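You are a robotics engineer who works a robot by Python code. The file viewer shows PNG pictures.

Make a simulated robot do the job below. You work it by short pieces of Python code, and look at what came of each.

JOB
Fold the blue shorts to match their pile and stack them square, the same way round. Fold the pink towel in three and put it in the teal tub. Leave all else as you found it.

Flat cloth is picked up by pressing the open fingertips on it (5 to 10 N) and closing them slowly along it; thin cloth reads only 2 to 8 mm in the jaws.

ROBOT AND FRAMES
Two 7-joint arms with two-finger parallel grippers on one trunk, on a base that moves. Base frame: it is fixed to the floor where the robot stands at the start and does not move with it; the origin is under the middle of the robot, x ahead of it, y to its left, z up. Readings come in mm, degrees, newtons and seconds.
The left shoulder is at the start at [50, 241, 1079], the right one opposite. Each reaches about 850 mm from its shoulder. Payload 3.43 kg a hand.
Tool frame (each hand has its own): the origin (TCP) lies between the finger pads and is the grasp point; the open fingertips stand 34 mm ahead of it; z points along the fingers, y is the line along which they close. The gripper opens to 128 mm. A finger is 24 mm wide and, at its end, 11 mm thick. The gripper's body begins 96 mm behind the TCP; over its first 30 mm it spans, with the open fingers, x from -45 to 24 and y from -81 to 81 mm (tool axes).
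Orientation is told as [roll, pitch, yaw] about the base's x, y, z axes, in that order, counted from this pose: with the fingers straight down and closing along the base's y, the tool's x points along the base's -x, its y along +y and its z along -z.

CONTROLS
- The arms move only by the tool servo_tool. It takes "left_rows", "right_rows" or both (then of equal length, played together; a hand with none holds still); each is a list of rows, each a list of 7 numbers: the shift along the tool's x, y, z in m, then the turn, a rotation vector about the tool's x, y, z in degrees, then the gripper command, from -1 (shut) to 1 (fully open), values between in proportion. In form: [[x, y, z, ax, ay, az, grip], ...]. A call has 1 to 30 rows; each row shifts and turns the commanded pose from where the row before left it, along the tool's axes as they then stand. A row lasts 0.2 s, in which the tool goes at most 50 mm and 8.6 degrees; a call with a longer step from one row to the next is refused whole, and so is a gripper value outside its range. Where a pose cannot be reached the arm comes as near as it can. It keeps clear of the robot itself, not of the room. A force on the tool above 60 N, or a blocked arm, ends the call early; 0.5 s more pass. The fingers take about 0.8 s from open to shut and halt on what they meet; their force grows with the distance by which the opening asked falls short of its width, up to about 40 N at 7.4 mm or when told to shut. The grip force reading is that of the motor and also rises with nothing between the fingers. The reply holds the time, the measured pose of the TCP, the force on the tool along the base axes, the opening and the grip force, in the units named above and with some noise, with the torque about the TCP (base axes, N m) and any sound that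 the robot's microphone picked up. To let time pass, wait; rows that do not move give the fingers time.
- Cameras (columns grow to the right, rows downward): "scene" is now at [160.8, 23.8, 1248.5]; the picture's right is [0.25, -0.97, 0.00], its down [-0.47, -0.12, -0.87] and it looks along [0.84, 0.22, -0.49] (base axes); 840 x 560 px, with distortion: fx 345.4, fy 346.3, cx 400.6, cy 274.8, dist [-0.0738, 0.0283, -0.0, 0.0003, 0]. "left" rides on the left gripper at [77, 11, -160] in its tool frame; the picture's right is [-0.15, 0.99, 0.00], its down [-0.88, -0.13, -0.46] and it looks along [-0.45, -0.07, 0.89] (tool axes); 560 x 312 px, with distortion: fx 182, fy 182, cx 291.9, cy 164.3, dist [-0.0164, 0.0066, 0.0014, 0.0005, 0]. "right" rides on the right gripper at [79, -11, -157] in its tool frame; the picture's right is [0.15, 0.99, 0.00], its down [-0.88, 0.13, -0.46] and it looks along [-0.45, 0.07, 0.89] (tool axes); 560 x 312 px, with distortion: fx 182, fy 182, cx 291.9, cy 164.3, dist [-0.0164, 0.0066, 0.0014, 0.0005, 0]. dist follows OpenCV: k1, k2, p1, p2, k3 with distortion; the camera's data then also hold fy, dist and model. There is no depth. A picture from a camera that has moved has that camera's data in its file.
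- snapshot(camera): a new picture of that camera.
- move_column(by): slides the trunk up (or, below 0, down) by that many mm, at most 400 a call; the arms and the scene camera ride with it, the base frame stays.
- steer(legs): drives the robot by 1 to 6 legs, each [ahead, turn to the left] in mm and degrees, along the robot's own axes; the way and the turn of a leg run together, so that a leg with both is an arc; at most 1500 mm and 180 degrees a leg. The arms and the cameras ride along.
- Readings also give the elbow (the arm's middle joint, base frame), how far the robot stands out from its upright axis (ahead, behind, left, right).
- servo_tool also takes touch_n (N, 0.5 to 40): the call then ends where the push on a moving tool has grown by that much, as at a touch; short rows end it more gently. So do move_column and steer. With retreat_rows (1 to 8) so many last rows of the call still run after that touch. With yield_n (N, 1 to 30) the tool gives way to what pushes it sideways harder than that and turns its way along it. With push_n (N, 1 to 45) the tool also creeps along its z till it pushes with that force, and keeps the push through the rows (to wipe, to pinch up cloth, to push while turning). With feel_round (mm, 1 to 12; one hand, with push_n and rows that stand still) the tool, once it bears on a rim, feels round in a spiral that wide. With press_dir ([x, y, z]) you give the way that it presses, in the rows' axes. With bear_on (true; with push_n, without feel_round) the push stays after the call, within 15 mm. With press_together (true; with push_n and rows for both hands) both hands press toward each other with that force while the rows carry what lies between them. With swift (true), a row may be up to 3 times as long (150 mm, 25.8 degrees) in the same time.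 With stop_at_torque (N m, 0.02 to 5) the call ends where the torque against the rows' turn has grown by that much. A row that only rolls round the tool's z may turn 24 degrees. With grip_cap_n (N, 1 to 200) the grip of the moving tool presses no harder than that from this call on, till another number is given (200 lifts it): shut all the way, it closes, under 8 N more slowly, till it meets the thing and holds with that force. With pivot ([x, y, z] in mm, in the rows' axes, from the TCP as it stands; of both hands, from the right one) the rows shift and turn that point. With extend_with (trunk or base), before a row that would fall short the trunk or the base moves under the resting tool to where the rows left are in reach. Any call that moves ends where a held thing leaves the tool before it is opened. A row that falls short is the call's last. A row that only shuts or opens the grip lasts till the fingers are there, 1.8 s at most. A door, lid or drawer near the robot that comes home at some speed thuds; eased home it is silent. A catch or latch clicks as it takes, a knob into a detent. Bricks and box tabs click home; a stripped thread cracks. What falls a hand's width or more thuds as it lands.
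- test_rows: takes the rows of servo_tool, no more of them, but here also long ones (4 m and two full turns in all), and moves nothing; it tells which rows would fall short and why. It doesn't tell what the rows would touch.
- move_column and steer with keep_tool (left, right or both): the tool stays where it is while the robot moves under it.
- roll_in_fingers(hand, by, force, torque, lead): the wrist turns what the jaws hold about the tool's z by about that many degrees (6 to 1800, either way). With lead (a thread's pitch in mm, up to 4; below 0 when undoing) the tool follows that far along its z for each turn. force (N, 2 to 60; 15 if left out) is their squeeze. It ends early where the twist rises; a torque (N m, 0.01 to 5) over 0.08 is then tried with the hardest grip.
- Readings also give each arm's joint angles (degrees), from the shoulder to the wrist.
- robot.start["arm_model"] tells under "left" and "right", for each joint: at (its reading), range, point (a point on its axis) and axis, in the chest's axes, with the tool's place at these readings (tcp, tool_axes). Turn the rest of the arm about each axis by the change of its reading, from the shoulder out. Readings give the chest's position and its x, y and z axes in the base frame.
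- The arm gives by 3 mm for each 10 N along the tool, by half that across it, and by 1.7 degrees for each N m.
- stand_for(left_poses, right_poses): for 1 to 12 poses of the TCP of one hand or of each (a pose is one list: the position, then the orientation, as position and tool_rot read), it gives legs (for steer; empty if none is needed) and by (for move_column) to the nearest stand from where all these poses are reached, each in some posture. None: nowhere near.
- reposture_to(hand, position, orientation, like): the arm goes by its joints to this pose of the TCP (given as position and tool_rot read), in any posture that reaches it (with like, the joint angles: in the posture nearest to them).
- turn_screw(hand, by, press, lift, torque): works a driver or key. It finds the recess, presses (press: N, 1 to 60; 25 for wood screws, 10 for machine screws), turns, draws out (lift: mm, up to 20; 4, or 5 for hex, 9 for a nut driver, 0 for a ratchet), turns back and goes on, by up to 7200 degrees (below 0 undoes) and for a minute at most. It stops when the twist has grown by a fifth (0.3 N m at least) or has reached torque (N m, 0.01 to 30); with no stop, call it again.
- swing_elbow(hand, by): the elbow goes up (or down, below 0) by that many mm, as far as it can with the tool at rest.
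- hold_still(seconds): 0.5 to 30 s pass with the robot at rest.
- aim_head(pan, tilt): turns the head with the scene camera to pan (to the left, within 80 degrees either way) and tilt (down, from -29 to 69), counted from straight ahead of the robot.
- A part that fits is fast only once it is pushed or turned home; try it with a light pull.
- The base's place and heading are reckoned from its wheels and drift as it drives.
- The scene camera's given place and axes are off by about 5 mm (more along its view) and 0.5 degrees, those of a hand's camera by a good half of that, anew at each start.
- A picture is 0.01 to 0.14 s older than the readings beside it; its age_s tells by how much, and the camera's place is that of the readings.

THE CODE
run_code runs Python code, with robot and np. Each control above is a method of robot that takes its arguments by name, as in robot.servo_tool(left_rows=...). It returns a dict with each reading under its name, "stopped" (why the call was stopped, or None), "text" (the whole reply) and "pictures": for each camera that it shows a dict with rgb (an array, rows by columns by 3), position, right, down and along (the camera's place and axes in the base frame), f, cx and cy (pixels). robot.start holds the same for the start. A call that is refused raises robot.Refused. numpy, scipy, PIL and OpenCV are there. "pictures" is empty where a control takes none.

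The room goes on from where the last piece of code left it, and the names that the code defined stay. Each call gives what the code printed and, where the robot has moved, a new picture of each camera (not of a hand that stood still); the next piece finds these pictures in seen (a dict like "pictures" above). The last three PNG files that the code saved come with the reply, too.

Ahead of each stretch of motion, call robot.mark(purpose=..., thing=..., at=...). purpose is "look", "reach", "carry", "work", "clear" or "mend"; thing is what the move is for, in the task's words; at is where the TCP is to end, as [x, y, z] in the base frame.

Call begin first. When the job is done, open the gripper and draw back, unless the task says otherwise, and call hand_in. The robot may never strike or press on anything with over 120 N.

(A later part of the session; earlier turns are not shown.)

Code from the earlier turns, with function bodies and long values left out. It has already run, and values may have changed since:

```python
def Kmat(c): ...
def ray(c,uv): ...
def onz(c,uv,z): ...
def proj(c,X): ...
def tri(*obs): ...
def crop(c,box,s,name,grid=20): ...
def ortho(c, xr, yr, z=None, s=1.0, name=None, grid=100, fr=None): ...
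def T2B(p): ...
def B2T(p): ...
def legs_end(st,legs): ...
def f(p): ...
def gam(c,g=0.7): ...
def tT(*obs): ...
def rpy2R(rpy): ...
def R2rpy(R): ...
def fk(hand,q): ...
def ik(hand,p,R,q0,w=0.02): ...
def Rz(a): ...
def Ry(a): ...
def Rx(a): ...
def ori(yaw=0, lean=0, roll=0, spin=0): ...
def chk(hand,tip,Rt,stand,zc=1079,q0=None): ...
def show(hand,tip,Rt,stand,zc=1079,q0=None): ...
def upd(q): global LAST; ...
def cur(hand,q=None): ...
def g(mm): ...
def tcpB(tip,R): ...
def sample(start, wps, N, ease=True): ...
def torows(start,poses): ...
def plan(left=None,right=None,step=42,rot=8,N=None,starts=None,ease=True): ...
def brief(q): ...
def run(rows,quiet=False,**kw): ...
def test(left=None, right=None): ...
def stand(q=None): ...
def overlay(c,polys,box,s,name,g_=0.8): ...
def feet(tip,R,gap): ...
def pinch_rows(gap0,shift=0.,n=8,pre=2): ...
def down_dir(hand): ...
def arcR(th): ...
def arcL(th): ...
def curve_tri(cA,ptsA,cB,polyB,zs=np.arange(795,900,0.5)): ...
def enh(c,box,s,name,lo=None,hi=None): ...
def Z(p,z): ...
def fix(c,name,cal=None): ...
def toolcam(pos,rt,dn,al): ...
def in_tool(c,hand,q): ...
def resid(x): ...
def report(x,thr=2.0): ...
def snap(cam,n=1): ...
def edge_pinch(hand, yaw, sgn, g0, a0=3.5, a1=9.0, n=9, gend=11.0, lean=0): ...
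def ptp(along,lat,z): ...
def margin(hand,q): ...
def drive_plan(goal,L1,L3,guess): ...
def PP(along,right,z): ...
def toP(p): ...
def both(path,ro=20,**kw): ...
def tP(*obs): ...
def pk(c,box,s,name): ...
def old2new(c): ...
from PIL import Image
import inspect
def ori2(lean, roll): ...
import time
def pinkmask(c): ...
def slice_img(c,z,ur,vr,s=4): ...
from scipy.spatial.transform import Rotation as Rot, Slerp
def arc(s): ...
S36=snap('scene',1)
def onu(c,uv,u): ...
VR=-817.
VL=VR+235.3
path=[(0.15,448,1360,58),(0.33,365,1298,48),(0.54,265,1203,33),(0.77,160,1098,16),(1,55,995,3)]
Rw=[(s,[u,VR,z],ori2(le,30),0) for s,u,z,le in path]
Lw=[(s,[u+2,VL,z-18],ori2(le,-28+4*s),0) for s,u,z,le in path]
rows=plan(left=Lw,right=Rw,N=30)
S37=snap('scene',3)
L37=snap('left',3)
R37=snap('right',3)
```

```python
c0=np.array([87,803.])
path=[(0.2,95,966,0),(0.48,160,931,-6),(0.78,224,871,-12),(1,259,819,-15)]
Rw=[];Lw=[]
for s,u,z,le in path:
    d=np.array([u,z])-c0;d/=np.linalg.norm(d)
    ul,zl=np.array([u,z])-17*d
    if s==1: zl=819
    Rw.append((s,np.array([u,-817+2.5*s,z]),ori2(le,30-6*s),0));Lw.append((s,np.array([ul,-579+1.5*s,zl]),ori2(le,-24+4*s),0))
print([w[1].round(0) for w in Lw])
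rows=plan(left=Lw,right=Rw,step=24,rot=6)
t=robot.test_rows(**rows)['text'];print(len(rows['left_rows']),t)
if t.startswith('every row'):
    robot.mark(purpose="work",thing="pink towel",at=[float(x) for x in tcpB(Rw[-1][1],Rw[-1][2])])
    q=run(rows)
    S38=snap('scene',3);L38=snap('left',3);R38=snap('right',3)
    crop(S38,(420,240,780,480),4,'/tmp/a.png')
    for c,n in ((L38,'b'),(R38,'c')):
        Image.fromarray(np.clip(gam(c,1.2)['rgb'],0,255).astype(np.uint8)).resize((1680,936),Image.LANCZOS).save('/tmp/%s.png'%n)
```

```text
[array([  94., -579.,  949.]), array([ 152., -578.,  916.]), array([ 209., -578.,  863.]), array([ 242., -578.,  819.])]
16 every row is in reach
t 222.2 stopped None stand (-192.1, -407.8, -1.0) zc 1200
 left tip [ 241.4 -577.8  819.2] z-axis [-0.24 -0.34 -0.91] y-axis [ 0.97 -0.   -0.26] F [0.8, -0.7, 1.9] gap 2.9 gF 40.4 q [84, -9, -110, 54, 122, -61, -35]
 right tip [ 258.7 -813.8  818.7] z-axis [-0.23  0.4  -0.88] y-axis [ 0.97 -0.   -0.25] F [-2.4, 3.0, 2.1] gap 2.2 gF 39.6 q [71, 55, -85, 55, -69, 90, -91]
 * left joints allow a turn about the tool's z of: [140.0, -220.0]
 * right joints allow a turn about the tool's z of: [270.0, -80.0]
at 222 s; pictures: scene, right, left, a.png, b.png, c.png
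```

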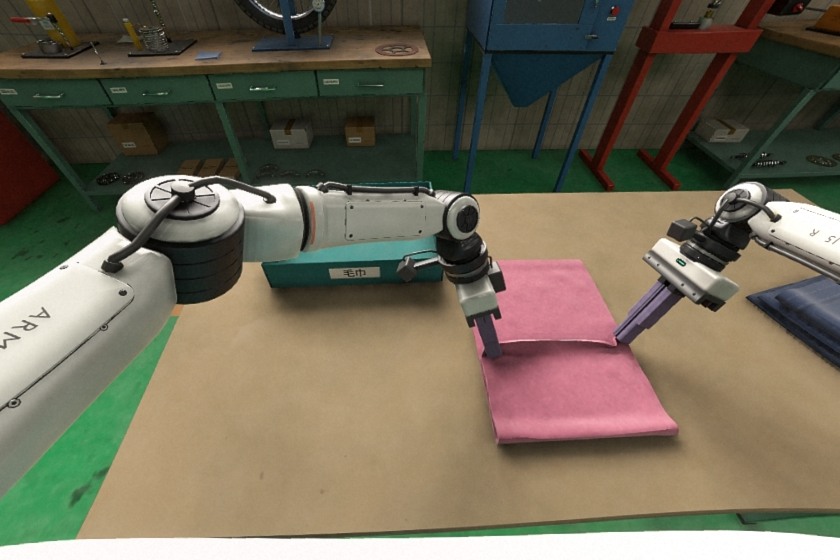

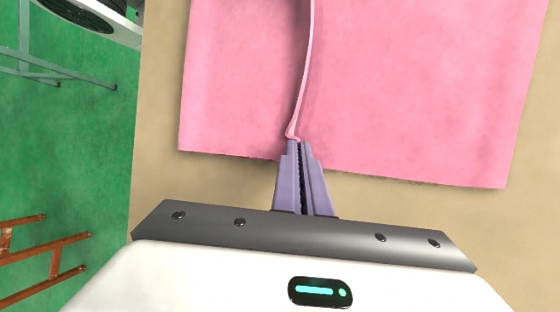

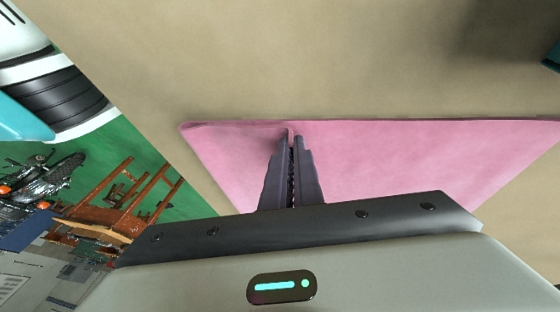

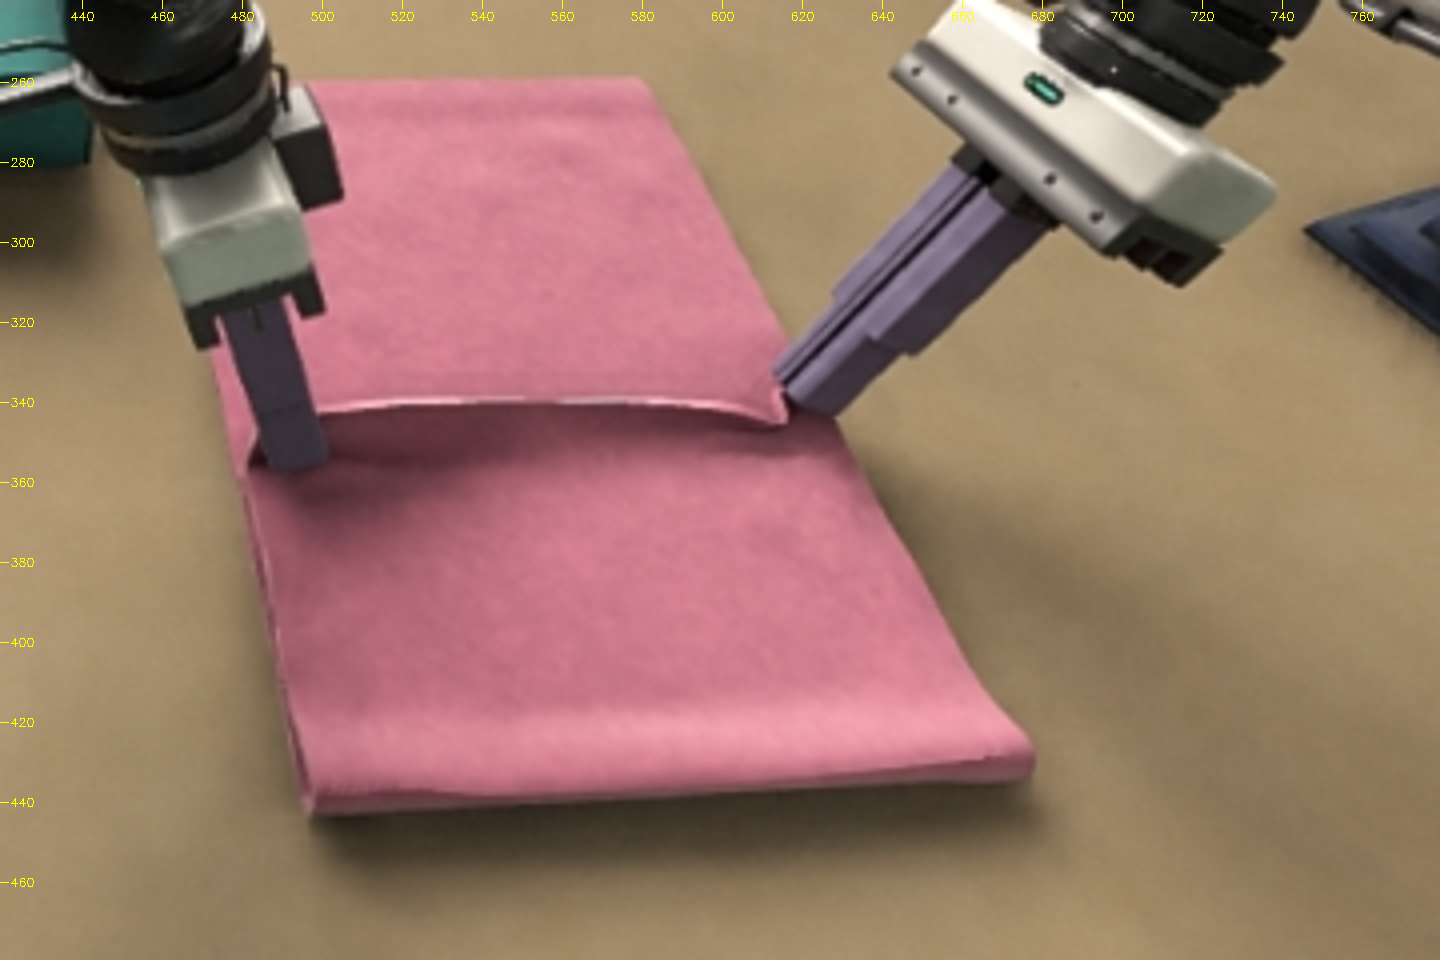

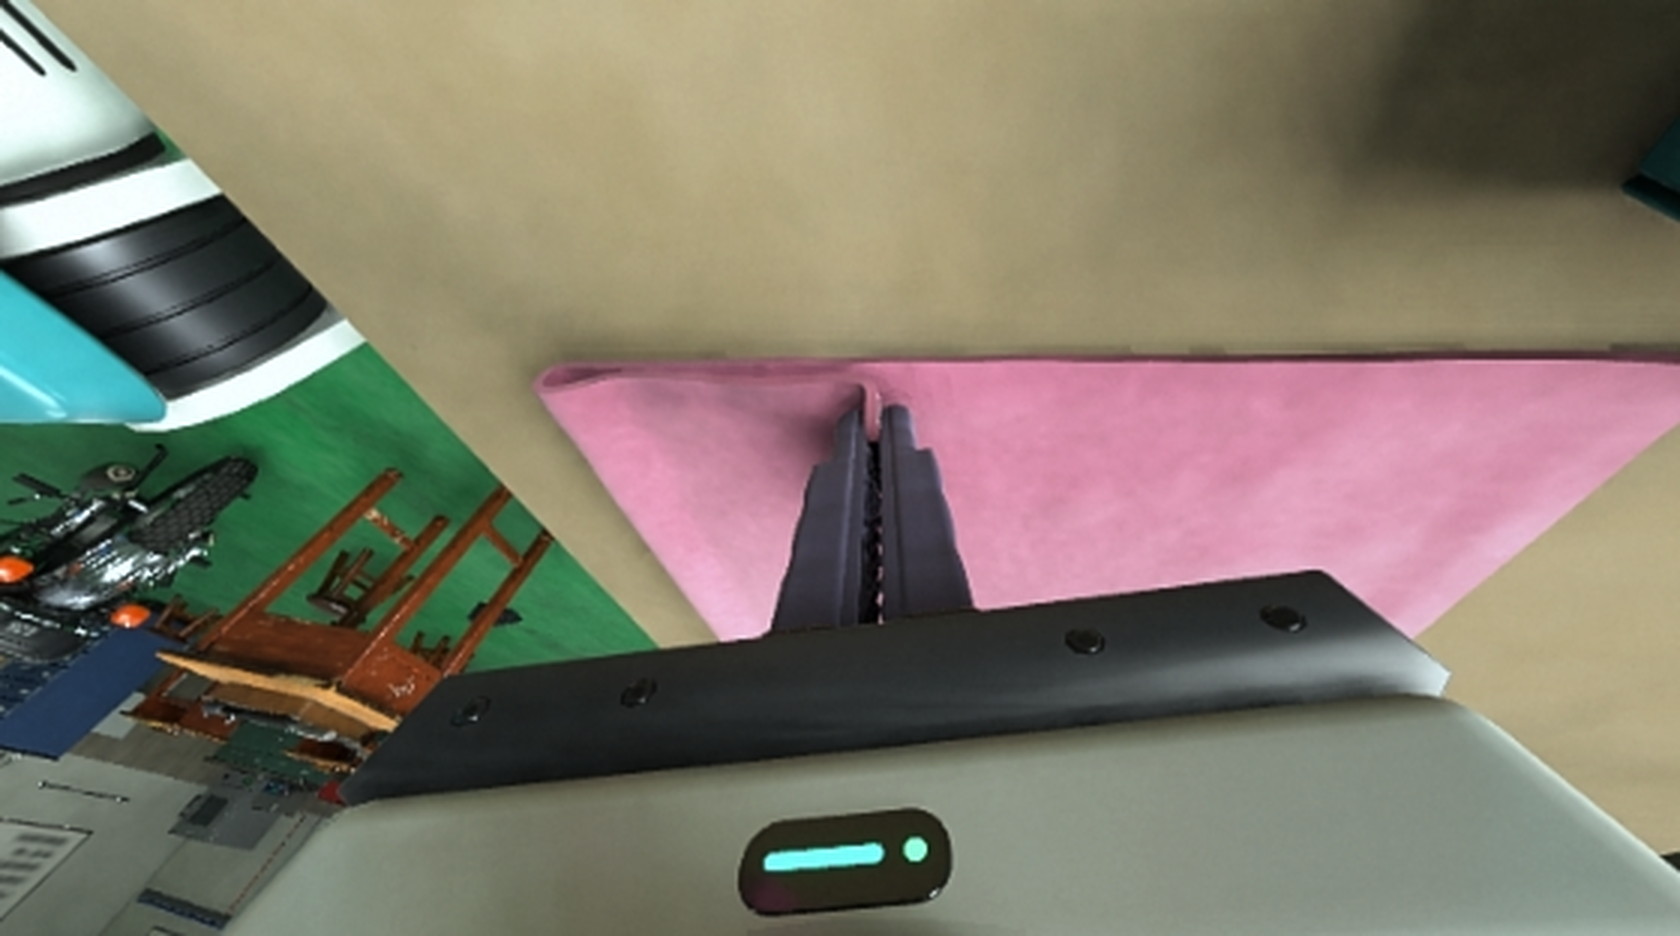

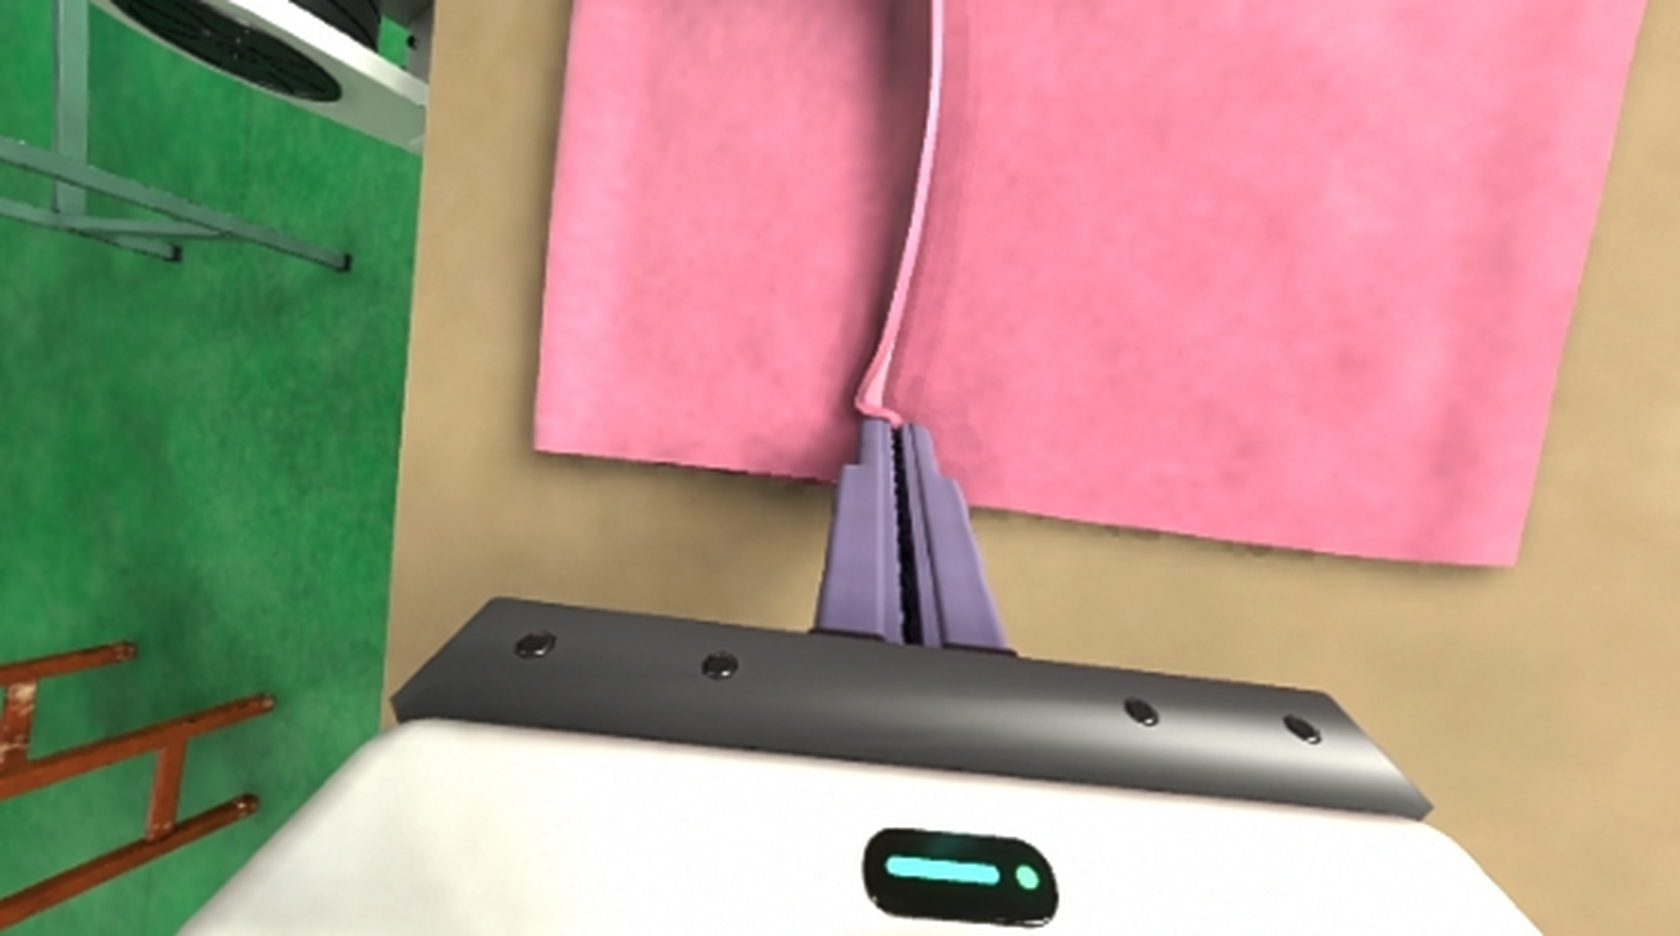

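```python
print('foldL',tT((S38,(497.5,440.5)),(L38,(177.5,127.5))),'foldR',tT((S38,(678,430)),(R38,(178,150))))
print('FR',tT((S38,(579.7,259)),(R38,(505,188.5))))
for p in [(498,441),(540,438.5),(600,435.5),(677,431)]: print(B2T(onz(S38,p,810)).round(0))
print(B2T(onz(S38,(500,259.7),804)).round(0),B2T(onz(S38,(579.7,259),804)).round(0))
curve_tri(S38,[(560,339.5),(580,339.5),(600,341.5),(612,344.5)],R38,[(312.5,0),(311,40),(305,80),(298,108),(291,130)],np.arange(800,870,0.5))
```

```text
foldL (array([  96., -554.,  819.]), [0.3, 0.3]) foldR (array([  98., -834.,  815.]), [0.5, 0.5])
FR (array([ 472., -825.,  804.]), [0.4, 0.4])
[  97. -557.  810.]
[  98. -621.  810.]
[  98. -714.  810.]
[  98. -836.  810.]
[ 476. -643.  804.] [ 473. -824.  804.]
(560, 339.5) [ 259. -700.  822.] 0.3
(580, 339.5) [ 258. -737.  820.] 0.1
(600, 341.5) [ 253. -773.  819.] 0.1
(612, 344.5) [ 247. -794.  818.] 2.6
at 222 s; pictures: none, as the robot has not moved
```

```python
print('tub rim',B2T(onz(S36,(444,258),866)).round(0),B2T(onz(S36,(430.5,182),866)).round(0),tT((S36,(444,258)),(R37,(471,42.5))))
LE=37
RLc=ori(-45,LE,-2.5);RRc=ori(45,LE,2.5,180)
aL=np.array([.7071,.7071,0]);aR=np.array([.7071,-.7071,0])
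PiL=np.array([452,-598,810.]);PiR=np.array([449,-800,810.])
G0=40
tL=PiL+aL*G0/2+8.5*aR; tR=PiR+aR*G0/2+8.5*aL
print(tL,tR,RLc[:,1].round(2),RRc[:,1].round(2))
show('left',tL,RLc,stand(),1201);show('right',tR,RRc,stand(),1201)
pl,Rl=cur('left');pr,Rr=cur('right')
def mid(R0,R1,s): return Slerp([0,1],Rot.from_matrix([R0,R1]))(s).as_matrix()
st0={'left':(pl,Rl,28),'right':(pr,Rr,28)}
rows=plan(left=[(0.22,pl+[12,0,36],mid(Rl,RLc,0.12),34),(0.62,[365,-590,872],mid(Rl,RLc,0.68),G0),(1,Z(tL,835),RLc,G0)],
          right=[(0.22,pr+[12,0,36],mid(Rr,RRc,0.12),34),(0.62,[375,-810,872],mid(Rr,RRc,0.68),G0),(1,Z(tR,835),RRc,G0)],starts=st0,step=34,rot=8)
z=[0]*6
for k in rows: rows[k]=[z+[g(28)]]+rows[k]
print(len(rows['left_rows']),robot.test_rows(**rows)['text'])
r2={k:v+[[0,0,0.0]*2+[g(G0)]] for k,v in rows.items()}
for k,Rk in (('left_rows',RLc),('right_rows',RRc)): r2[k][-1][:3]=list(Rk.T@np.array([0,0,-0.028]))
print(robot.test_rows(**r2)['text'])
```

```text
tub rim [ 425. -507.  866.] [ 691. -503.  866.] (array([ 424., -507.,  867.]), [0.2, 0.2])
[ 472.15235 -589.86835  810.     ] [ 469.15235 -808.13165  810.     ] [ 0.71  0.71 -0.04] [ 0.71 -0.71 -0.04]
left [ 472.15235 -589.86835  810.     ] st (-192.1, -407.8, -1.0) err 0.4 q [ 71. -22. -93.  13.  92. -38. -12.] elb [315. 107. -91.] wr [ 557.  -51. -176.] d 610
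right [ 469.15235 -808.13165  810.     ] st (-192.1, -407.8, -1.0) err 0.0 q [ 67.  38. -69.  24. -65.  63. -75.] elb [ 289. -415.  -96.] wr [ 562. -512. -176.] d 605
13 every row is in reach
left hand would fall short: row 14 (row 14: the arm would meet the robot's body; short by 28.0 mm and 0.0 degrees; the last pose is in reach with the trunk moved by -50.0 mm; with extend_with the robot looks for a place from which the rows are in reach)
at 222 s; pictures: scene
```

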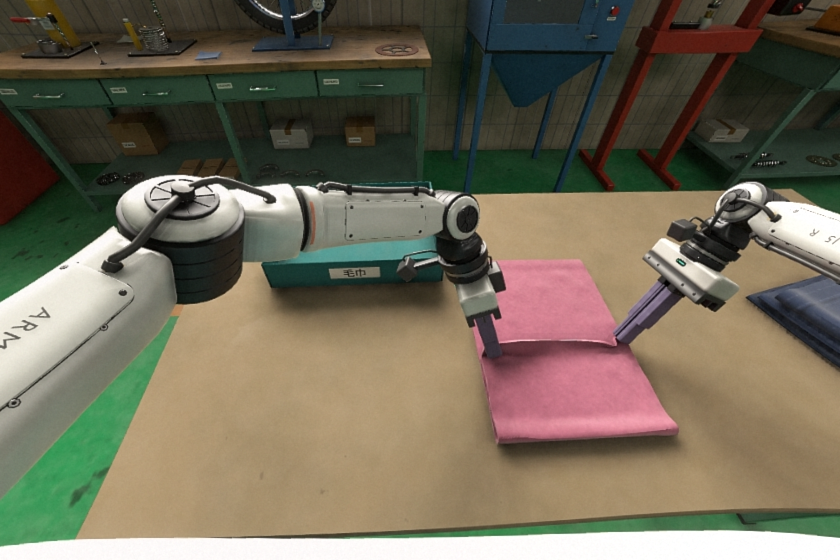

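```python
DZ=115
LE=38
RLc=ori(-45,LE,-2.5);RRc=ori(45,LE,2.5,180)
show('left',tL,RLc,stand(),1201-DZ);show('right',tR,RRc,stand(),1201-DZ)
rows=plan(left=[(0.2,pl+[10,0,45],mid(Rl,RLc,0.1),34),(0.6,[355,-586,925],mid(Rl,RLc,0.65),G0),(1,Z(tL,835+DZ),RLc,G0)],
          right=[(0.2,pr+[10,0,45],mid(Rr,RRc,0.1),34),(0.6,[365,-810,925],mid(Rr,RRc,0.65),G0),(1,Z(tR,835+DZ),RRc,G0)],starts=st0,step=36,rot=8)
for k in rows: rows[k]=[z+[g(28)]]+rows[k]
print(len(rows['left_rows']),robot.test_rows(**rows)['text'])
r2={k:v+[[0,0,0.0]*2+[g(G0)]] for k,v in rows.items()}
for k,Rk in (('left_rows',RLc),('right_rows',RRc)): r2[k][-1][:3]=list(Rk.T@np.array([0,0,-0.030]))
print(robot.test_rows(**r2)['text'])
# later poses at the lower trunk
for u,zz,le in [(300,970,25),(130,830,20),(110,805,3)]:
    show('left',np.array([u,-595,zz],float),ori2(le,-40),stand(),1201-DZ);show('right',np.array([u,-800,zz],float),ori2(le,40),stand(),1201-DZ)
show('left',np.array([110,-580,805],float),ori2(3,0),stand(),1201-DZ);show('right',np.array([110,-810,805],float),ori2(3,0),stand(),1201-DZ)
```

```text
left [ 472.15235 -589.86835  810.     ] st (-192.1, -407.8, -1.0) err 0.0 q [ 84.  -9. -92.  41.  84. -46.   9.] elb [351. 171. -33.] wr [554. -48. -63.] d 585
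right [ 469.15235 -808.13165  810.     ] st (-192.1, -407.8, -1.0) err 0.0 q [ 77.  49. -75.  43. -66.  67. -59.] elb [ 264. -462.  -45.] wr [ 559. -515.  -63.] d 582
13 every row is in reach
every row is in reach
left [ 300. -595.  970.] st (-192.1, -407.8, -1.0) err 0.0 q [ 96.  12. -84.  96.  78. -54.  -9.] elb [355. 288.  36.] wr [405.  -7.  72.] d 439
right [ 300. -800.  970.] st (-192.1, -407.8, -1.0) err 0.0 q [ 92.  80. -80.  81. -51.  81. -98.] elb [ 121. -543.    7.] wr [ 415. -559.   71.] d 489
left [ 130. -595.  830.] st (-192.1, -407.8, -1.0) err 0.0 q [ 85.   9. -99. 123.  43. -57.  31.] elb [358. 270. -28.] wr [252.  -9. -62.] d 327
right [ 130. -800.  830.] st (-192.1, -407.8, -1.0) err 0.0 q [  95.  110. -105.  109.  -51.   69. -111.] elb [ -35. -540.  -13.] wr [ 261. -561.  -62.] d 389
left [ 110. -595.  805.] st (-192.1, -407.8, -1.0) err 0.0 q [ 79.  12. -95. 116.  61. -51.  21.] elb [352. 286. -60.] wr [292.  -9. -74.] d 355
right [ 110. -800.  805.] st (-192.1, -407.8, -1.0) err 0.0 q [  88.  101. -102.  102.  -51.   77. -100.] elb [   9. -549.   -3.] wr [ 301. -561.  -74.] d 413
left [ 110. -580.  805.] st (-192.1, -407.8, -1.0) err 0.0 q [ 92. -18. -94.  86.  90. -87.  14.] elb [339. 129.  10.] wr [ 291. -167.  -11.] d 474
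right [ 110. -810.  805.] st (-192.1, -407.8, -1.0) err 0.0 q [ 91.  96. -93. 131. -93.  86. -56.] elb [  37. -551.   -1.] wr [ 295. -397.  -11.] d 291
at 222 s; pictures: scene
```

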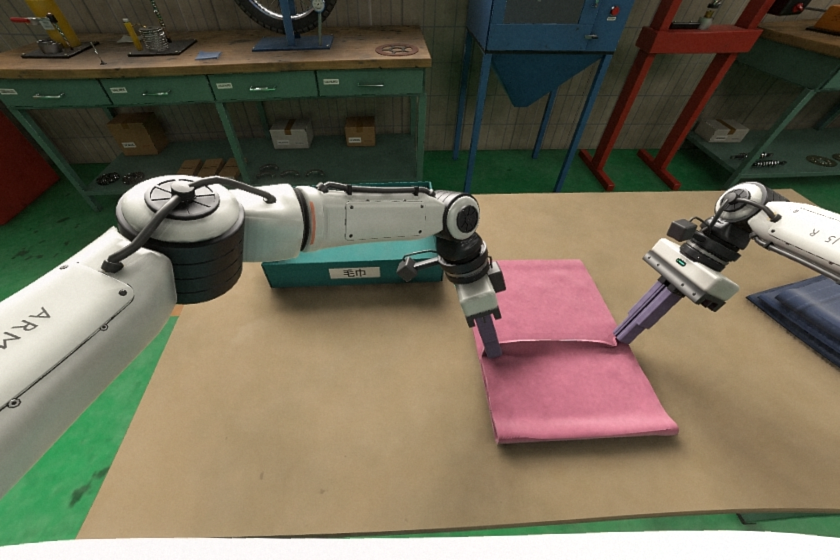

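```python
robot.mark(purpose="reach",thing="pink towel",at=[float(x) for x in tcpB(tL,RLc)])
q=run(rows)
S39=snap('scene',3);L39=snap('left',3);R39=snap('right',3)
crop(S39,(420,240,780,480),4,'/tmp/a.png')
print(q['text'][-900:])
```

```text
t 225.7 stopped None stand (-192.1, -407.8, -1.0) zc 1200
 left tip [ 472.4 -589.3  950.6] z-axis [ 0.41 -0.46 -0.79] y-axis [ 0.71  0.71 -0.05] F [-1.6, -1.2, -2.1] gap 39.8 gF 0.0 q [97, -11, -117, 43, 114, -38, 7]
 right tip [ 470.4 -808.4  948.7] z-axis [ 0.41  0.46 -0.79] y-axis [ 0.71 -0.71 -0.05] F [-2.0, 1.9, 3.5] gap 40.4 gF 0.0 q [80, 48, -75, 43, -67, 70, -58]
 * left joints allow a turn about the tool's z of: [180.0, -170.0]
 * right joints allow a turn about the tool's z of: [230.0, -110.0]
2, -2.1]
left_moment: [-0.08, -0.8, 0.11]
left_finger_gap: 39.8
left_grasp_force: 0.0
left_joint angles: [96.6, -11.0, -117.2, 42.7, 114.3, -38.3, 6.9]
left_elbow: [605.0, 218.0, 1226.0]
right_position: [1099.8, -195.4, 975.5]
right_tool_rot: [-3.6, 37.8, -114.5]
right_contact_force: [-2.0, 1.9, 3.5]
right_moment: [-1.05, -0.74, 0.16]
right_finger_gap: 40.4
right_grasp_force: 0.0
right_joint angles: [79.7, 48.4, -75.3, 42.8, -66.7, 69.8, -57.7]
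right_elbow: [759.0, -393.0, 1166.0]
left joints allow a turn about the tool's z of: [180.0, -170.0]
right joints allow a turn about the tool's z of: [230.0, -110.0]
trunk travel left (down, up): [-372.0, 29.0]
robot x, y, heading: [340.7, -61.7, 21.7]
stands out: [700.0, 280.0, 300.0, 570.0]
chest position: [340.3, -63.3, 1200.5]
chest axes: [[0.9298, 0.3681, 0.0001], [-0.3681, 0.9298, -0.0002], [-0.0001, 0.0001, 1.0]]
head pan, tilt: [0.0, 48.0]
at 226 s; pictures: scene, right, left, a.png
```

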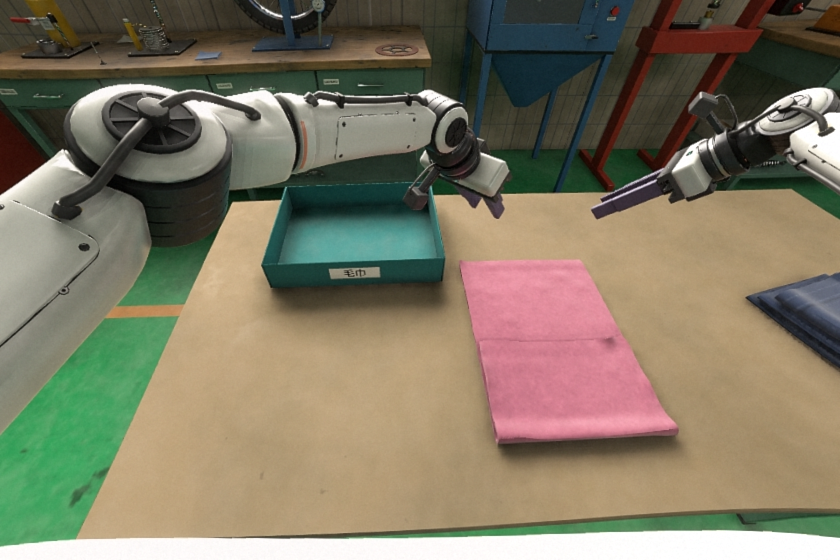

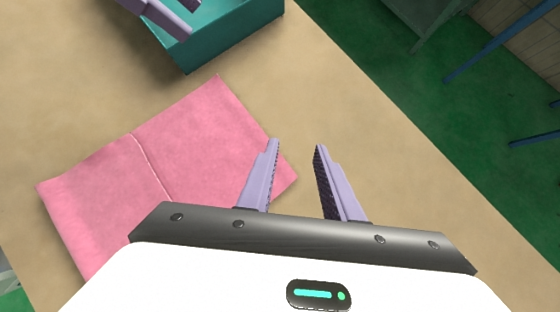

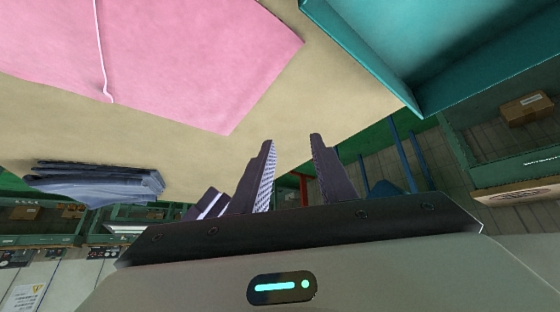

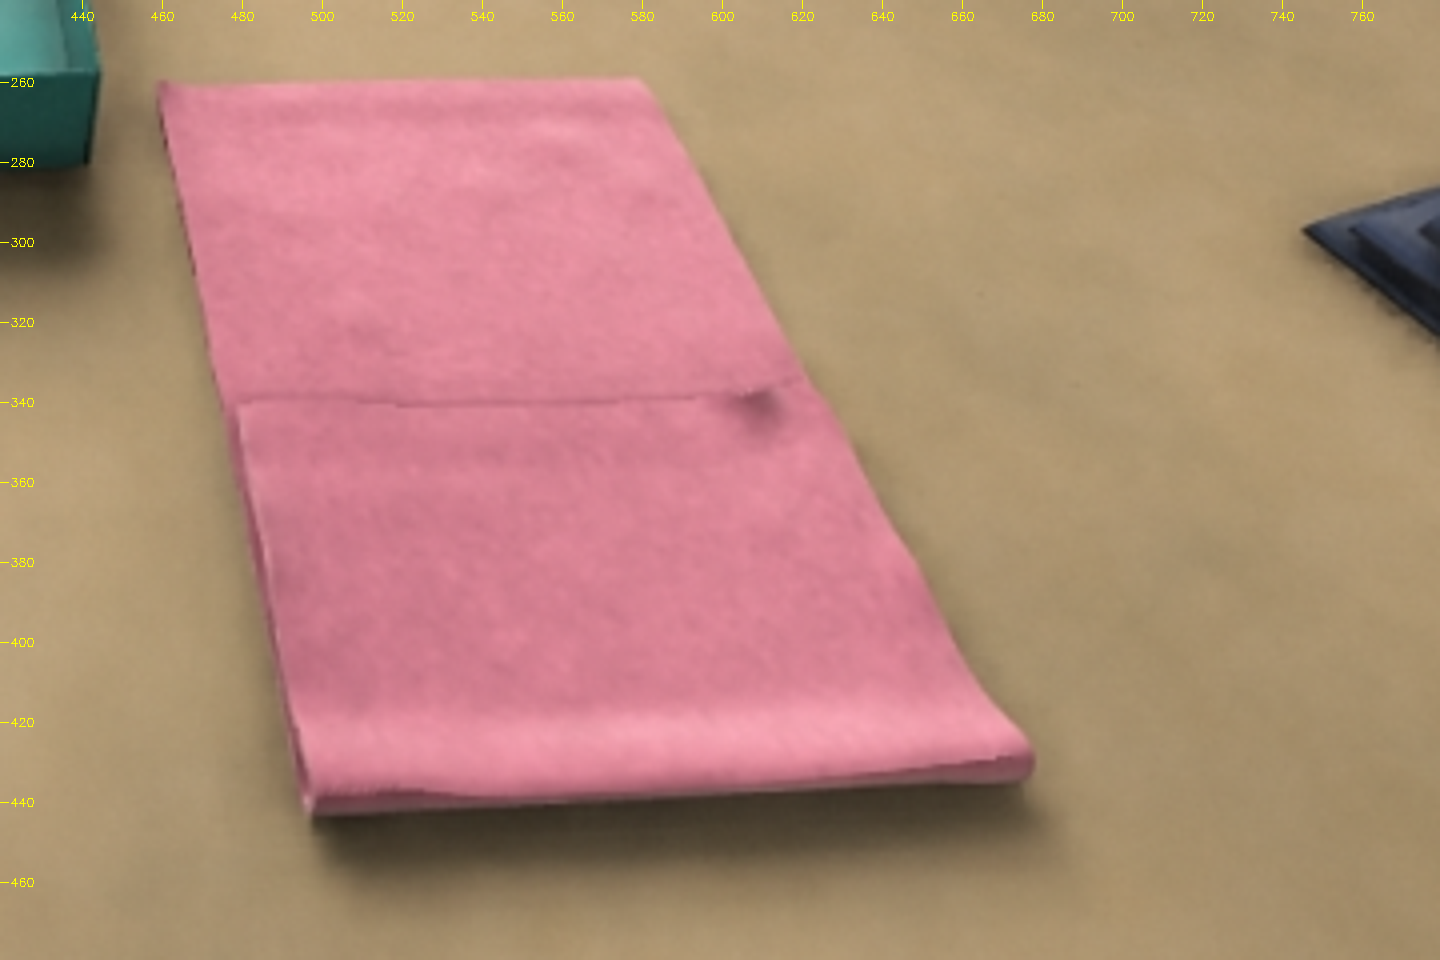

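```python
print('end',[B2T(onz(S39,p,808)).round(0) for p in [(479,340),(530,340.3),(580,339.3),(622,334)]])
print('FL',tT((S39,(459.7,260.3)),(L39,(304,41)),(R39,(218,73))),'FR',tT((S39,(579.7,259)),(L39,(229,136)),(R39,(298,176.5))))
robot.mark(purpose="reach",thing="pink towel",at=[float(x) for x in tcpB(tL,RLc)])
q=upd(robot.move_column(by=-DZ));brief(q)
S40=snap('scene',3);L40=snap('left',3);R40=snap('right',3)
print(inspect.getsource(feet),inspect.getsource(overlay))
crop(gam(L40,1.0),(220,60,420,190),7,'/tmp/a.png',grid=10)
crop(gam(R40,1.0),(220,90,380,200),7,'/tmp/b.png',grid=10)
crop(gam(S40,0.8),(400,160,640,280),6,'/tmp/c.png',grid=10)
```

```text
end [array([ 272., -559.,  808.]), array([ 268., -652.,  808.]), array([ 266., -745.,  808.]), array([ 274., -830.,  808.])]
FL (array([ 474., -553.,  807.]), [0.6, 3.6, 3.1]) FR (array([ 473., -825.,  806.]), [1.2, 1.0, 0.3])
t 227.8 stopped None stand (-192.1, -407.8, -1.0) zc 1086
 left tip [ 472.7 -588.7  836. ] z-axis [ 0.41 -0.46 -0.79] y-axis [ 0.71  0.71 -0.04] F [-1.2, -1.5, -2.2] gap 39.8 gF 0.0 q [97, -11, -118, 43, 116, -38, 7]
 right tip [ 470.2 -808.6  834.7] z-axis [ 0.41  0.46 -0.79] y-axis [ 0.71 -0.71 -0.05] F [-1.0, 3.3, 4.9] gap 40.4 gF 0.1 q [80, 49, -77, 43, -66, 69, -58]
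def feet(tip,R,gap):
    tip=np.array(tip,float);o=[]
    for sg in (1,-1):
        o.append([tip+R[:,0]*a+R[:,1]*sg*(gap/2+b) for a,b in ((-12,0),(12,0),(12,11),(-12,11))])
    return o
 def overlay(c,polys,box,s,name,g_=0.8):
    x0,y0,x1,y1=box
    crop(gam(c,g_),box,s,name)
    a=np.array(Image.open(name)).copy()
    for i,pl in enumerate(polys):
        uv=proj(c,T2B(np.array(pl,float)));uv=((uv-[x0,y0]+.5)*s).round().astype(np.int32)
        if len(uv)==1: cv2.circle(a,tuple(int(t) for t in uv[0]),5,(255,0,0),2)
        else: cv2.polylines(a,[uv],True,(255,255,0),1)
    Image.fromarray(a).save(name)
at 228 s; pictures: scene, right, left, a.png, b.png, c.png
```

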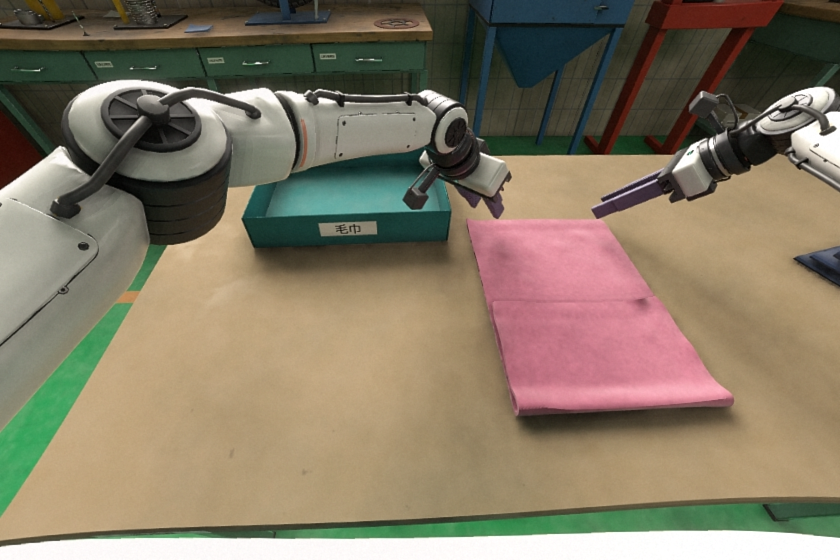

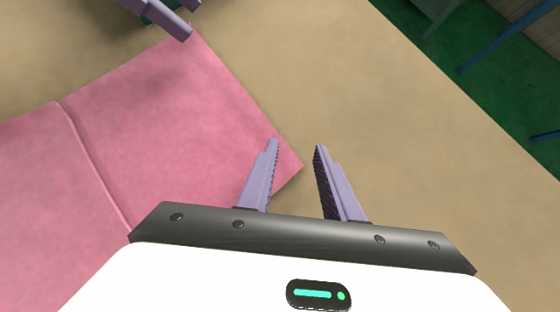

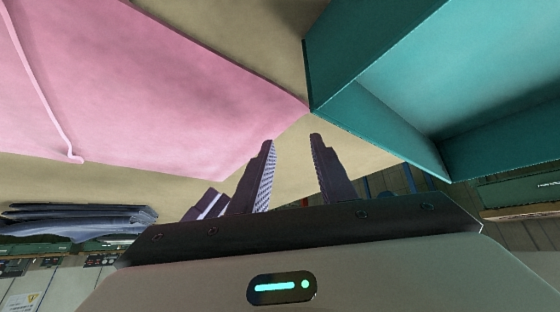

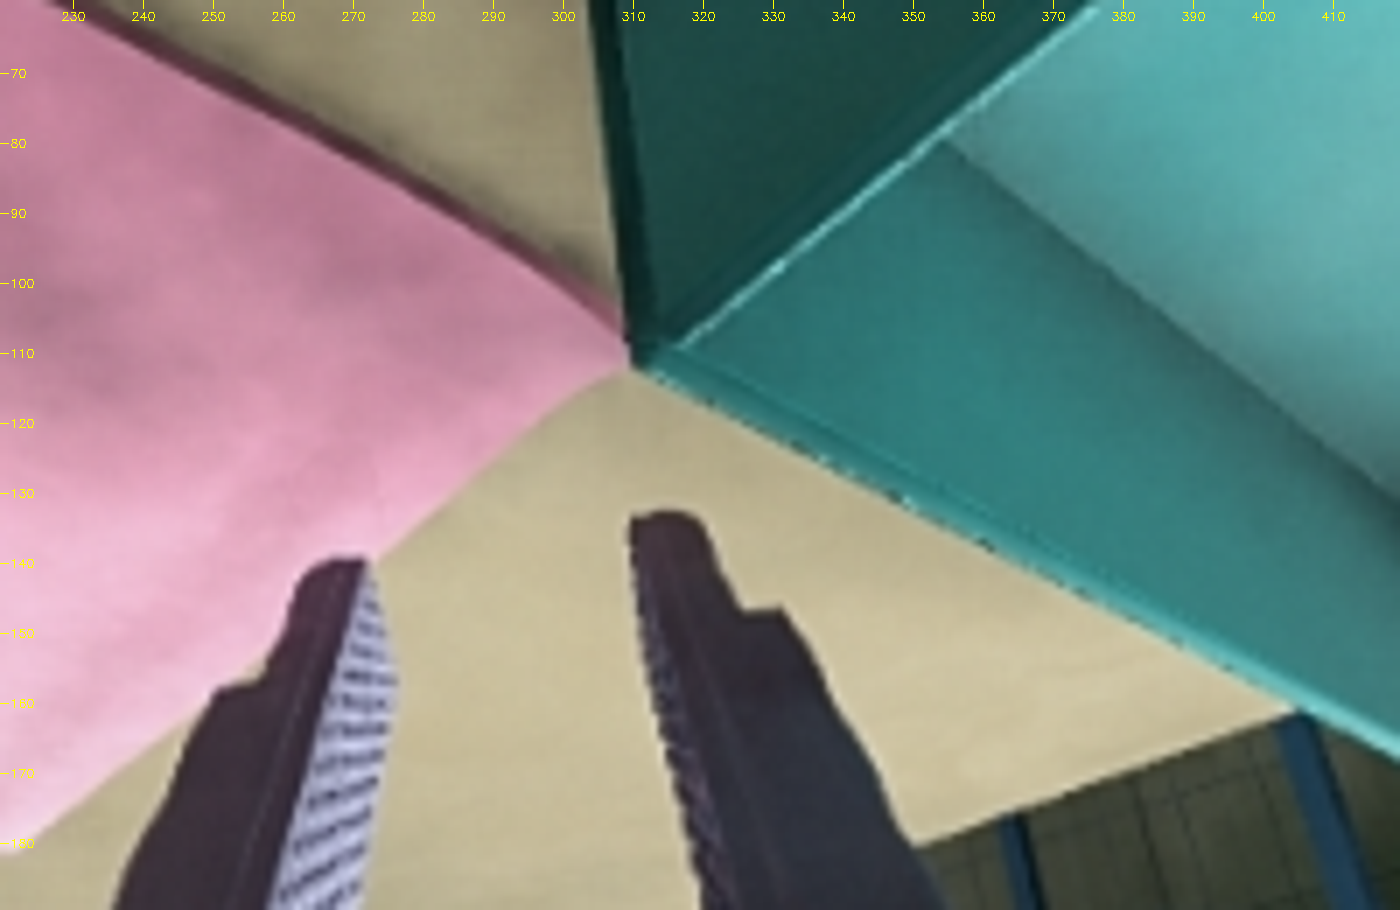

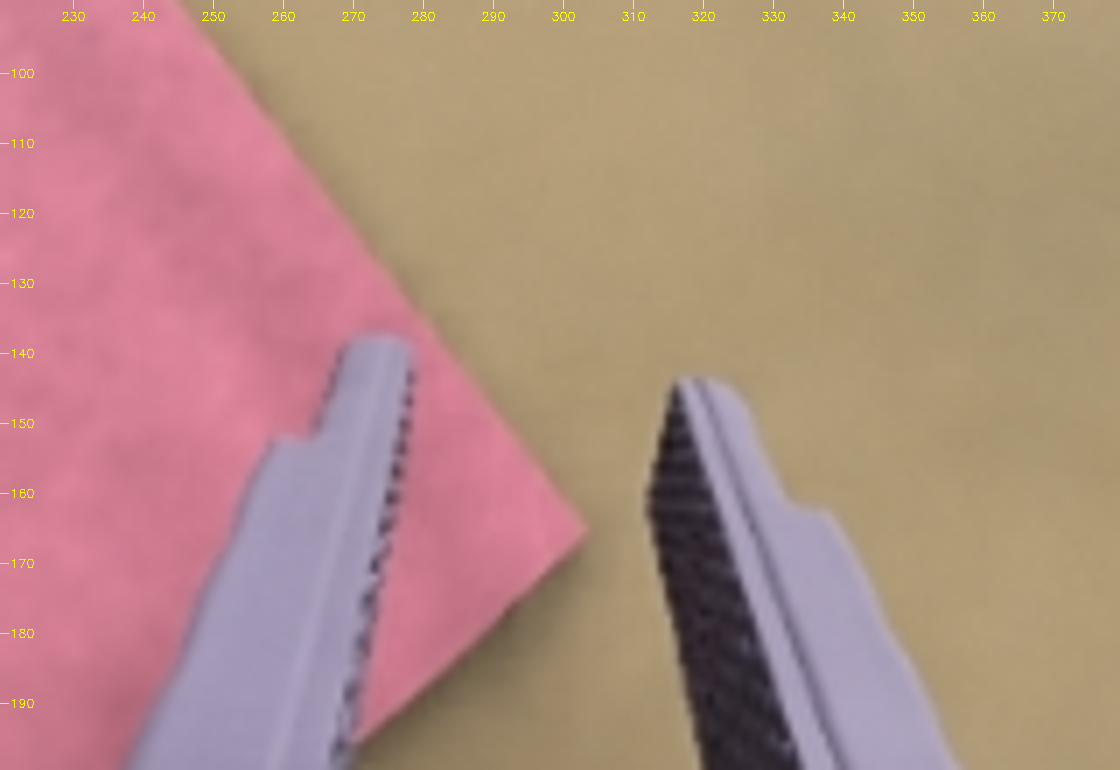

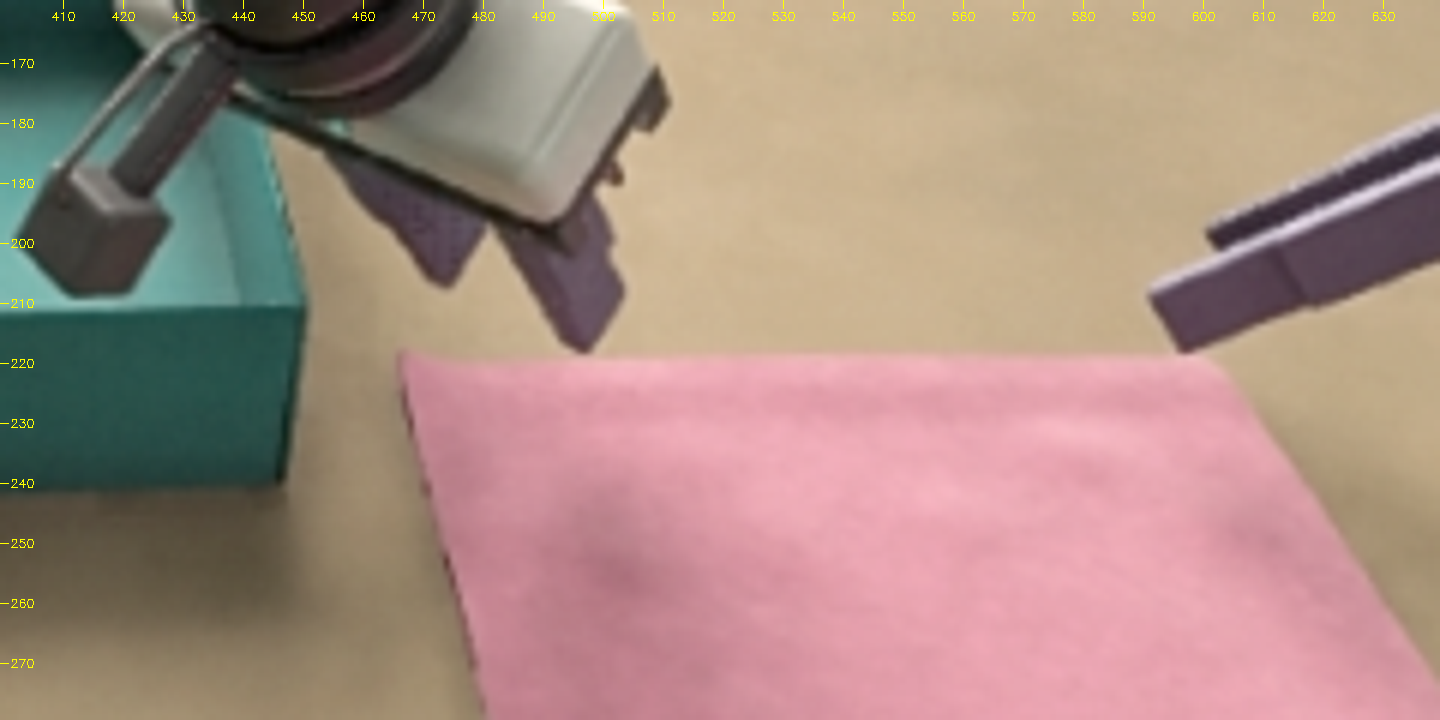

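```python
print([B2T(onz(L40,p,805.5)).round(1) for p in [(272,139.5),(285,128),(297,118),(250,158),(240,64),(280,88)]])
print([B2T(onz(R40,p,805.5)).round(1) for p in [(303.5,165),(280,134),(260,108),(273,193)]])
print([B2T(onz(S40,p,805.5)).round(1) for p in [(467,219),(480,219.3),(500,219),(560,218.5),(602,218.5)]])
print('tub corner',tT((L40,(310,112)),(S40,(450.5,210.3))))
tip=Z(tL,809)
for back in (50,60,70,80,90,100):
    w=12+back*6/130;th=11+(0 if back<28 else 4+(back-28)*7/100)
    print(back,(tip-RLc[:,2]*back+RLc[:,0]*w+RLc[:,1]*(20+th)).round(0))
print('cam',(tip+RLc@np.array([77,11,-194])).round(0),'body',[(tip+RLc@np.array([24,y,-130])).round(0) for y in (-81,0,81)])
for nm,t,R,sx in (('L',tL,RLc,1),('R',tR,RRc,-1)):
    print(nm,[(Z(t,809)+R[:,0]*12*sx+R[:,1]*y).round(1) for y in (-31,-20,20,31)])
```

```text
[array([ 471. , -630.8,  805.5]), array([ 470.2, -599.8,  805.5]), array([ 470.2, -576.5,  805.5]), array([ 471.2, -697. ,  805.5]), array([ 389.9, -551.3,  805.5]), array([ 429.7, -552.4,  805.5])]
[array([ 472.6, -824.4,  805.5]), array([ 474.3, -773. ,  805.5]), array([ 475.5, -727. ,  805.5]), array([ 420.6, -828.5,  805.5])]
[array([ 476.9, -553.4,  805.5]), array([ 475.3, -578.8,  805.5]), array([ 475.2, -618.6,  805.5]), array([ 474.1, -739.7,  805.5]), array([ 472.4, -826.2,  805.5])]
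tub corner (array([ 416., -506.,  874.]), [0.3, 0.3])
50 [ 469. -533.  838.]
60 [ 465. -528.  846.]
70 [ 461. -523.  853.]
80 [ 458. -517.  861.]
90 [ 454. -512.  868.]
100 [ 450. -507.  876.]
cam [ 356. -451.  914.] body [array([ 348., -574.,  900.]), array([ 405., -517.,  897.]), array([ 462., -460.,  893.])]
L [array([ 443.3, -605.3,  803. ]), array([ 451.1, -597.5,  802.5]), array([ 479.4, -569.3,  800.7]), array([ 487.1, -561.5,  800.3])]
R [array([ 440.3, -792.7,  803. ]), array([ 448.1, -800.5,  802.5]), array([ 476.4, -828.7,  800.7]), array([ 484.1, -836.5,  800.3])]
at 228 s; pictures: none, as the robot has not moved
```

```python
tL2=np.array([470,-596.5,811.5]);tR2=np.array([468,-807.5,811.5])
print(np.round(pinch_rows(40,-18,8,3),4)[[0,3,4,-2,-1]])
q=run(plan(left=[(1,tL2,RLc,G0)],right=[(1,tR2,RRc,G0)],step=10))
L41=snap('left',2);R41=snap('right',2)
crop(gam(L41,1.0),(220,80,380,190),7,'/tmp/a.png',grid=10)
crop(gam(R41,1.0),(220,90,380,200),7,'/tmp/b.png',grid=10)
```

```text
[[ 0.      0.      0.      0.      0.      0.     -0.375 ]
 [ 0.     -0.0022  0.      0.      0.      0.     -0.4531]
 [ 0.     -0.0022  0.      0.      0.      0.     -0.5312]
 [ 0.     -0.0022  0.      0.      0.      0.     -1.    ]
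 [ 0.      0.      0.      0.      0.      0.     -1.    ]]
t 228.9 stopped None stand (-192.1, -407.8, -1.0) zc 1086
 left tip [ 470.6 -597.   811. ] z-axis [ 0.41 -0.46 -0.79] y-axis [ 0.71  0.71 -0.04] F [-0.7, -0.7, -0.8] gap 39.8 gF 0.0 q [94, -13, -119, 40, 114, -36, 6]
 right tip [ 468.1 -807.1  811.1] z-axis [ 0.41  0.46 -0.79] y-axis [ 0.71 -0.71 -0.05] F [-3.1, 2.3, 1.5] gap 40.4 gF 0.2 q [78, 48, -76, 43, -65, 67, -59]
 * left joints allow a turn about the tool's z of: [180.0, -160.0]
 * right joints allow a turn about the tool's z of: [240.0, -110.0]
at 229 s; pictures: scene, right, left, a.png, b.png
```

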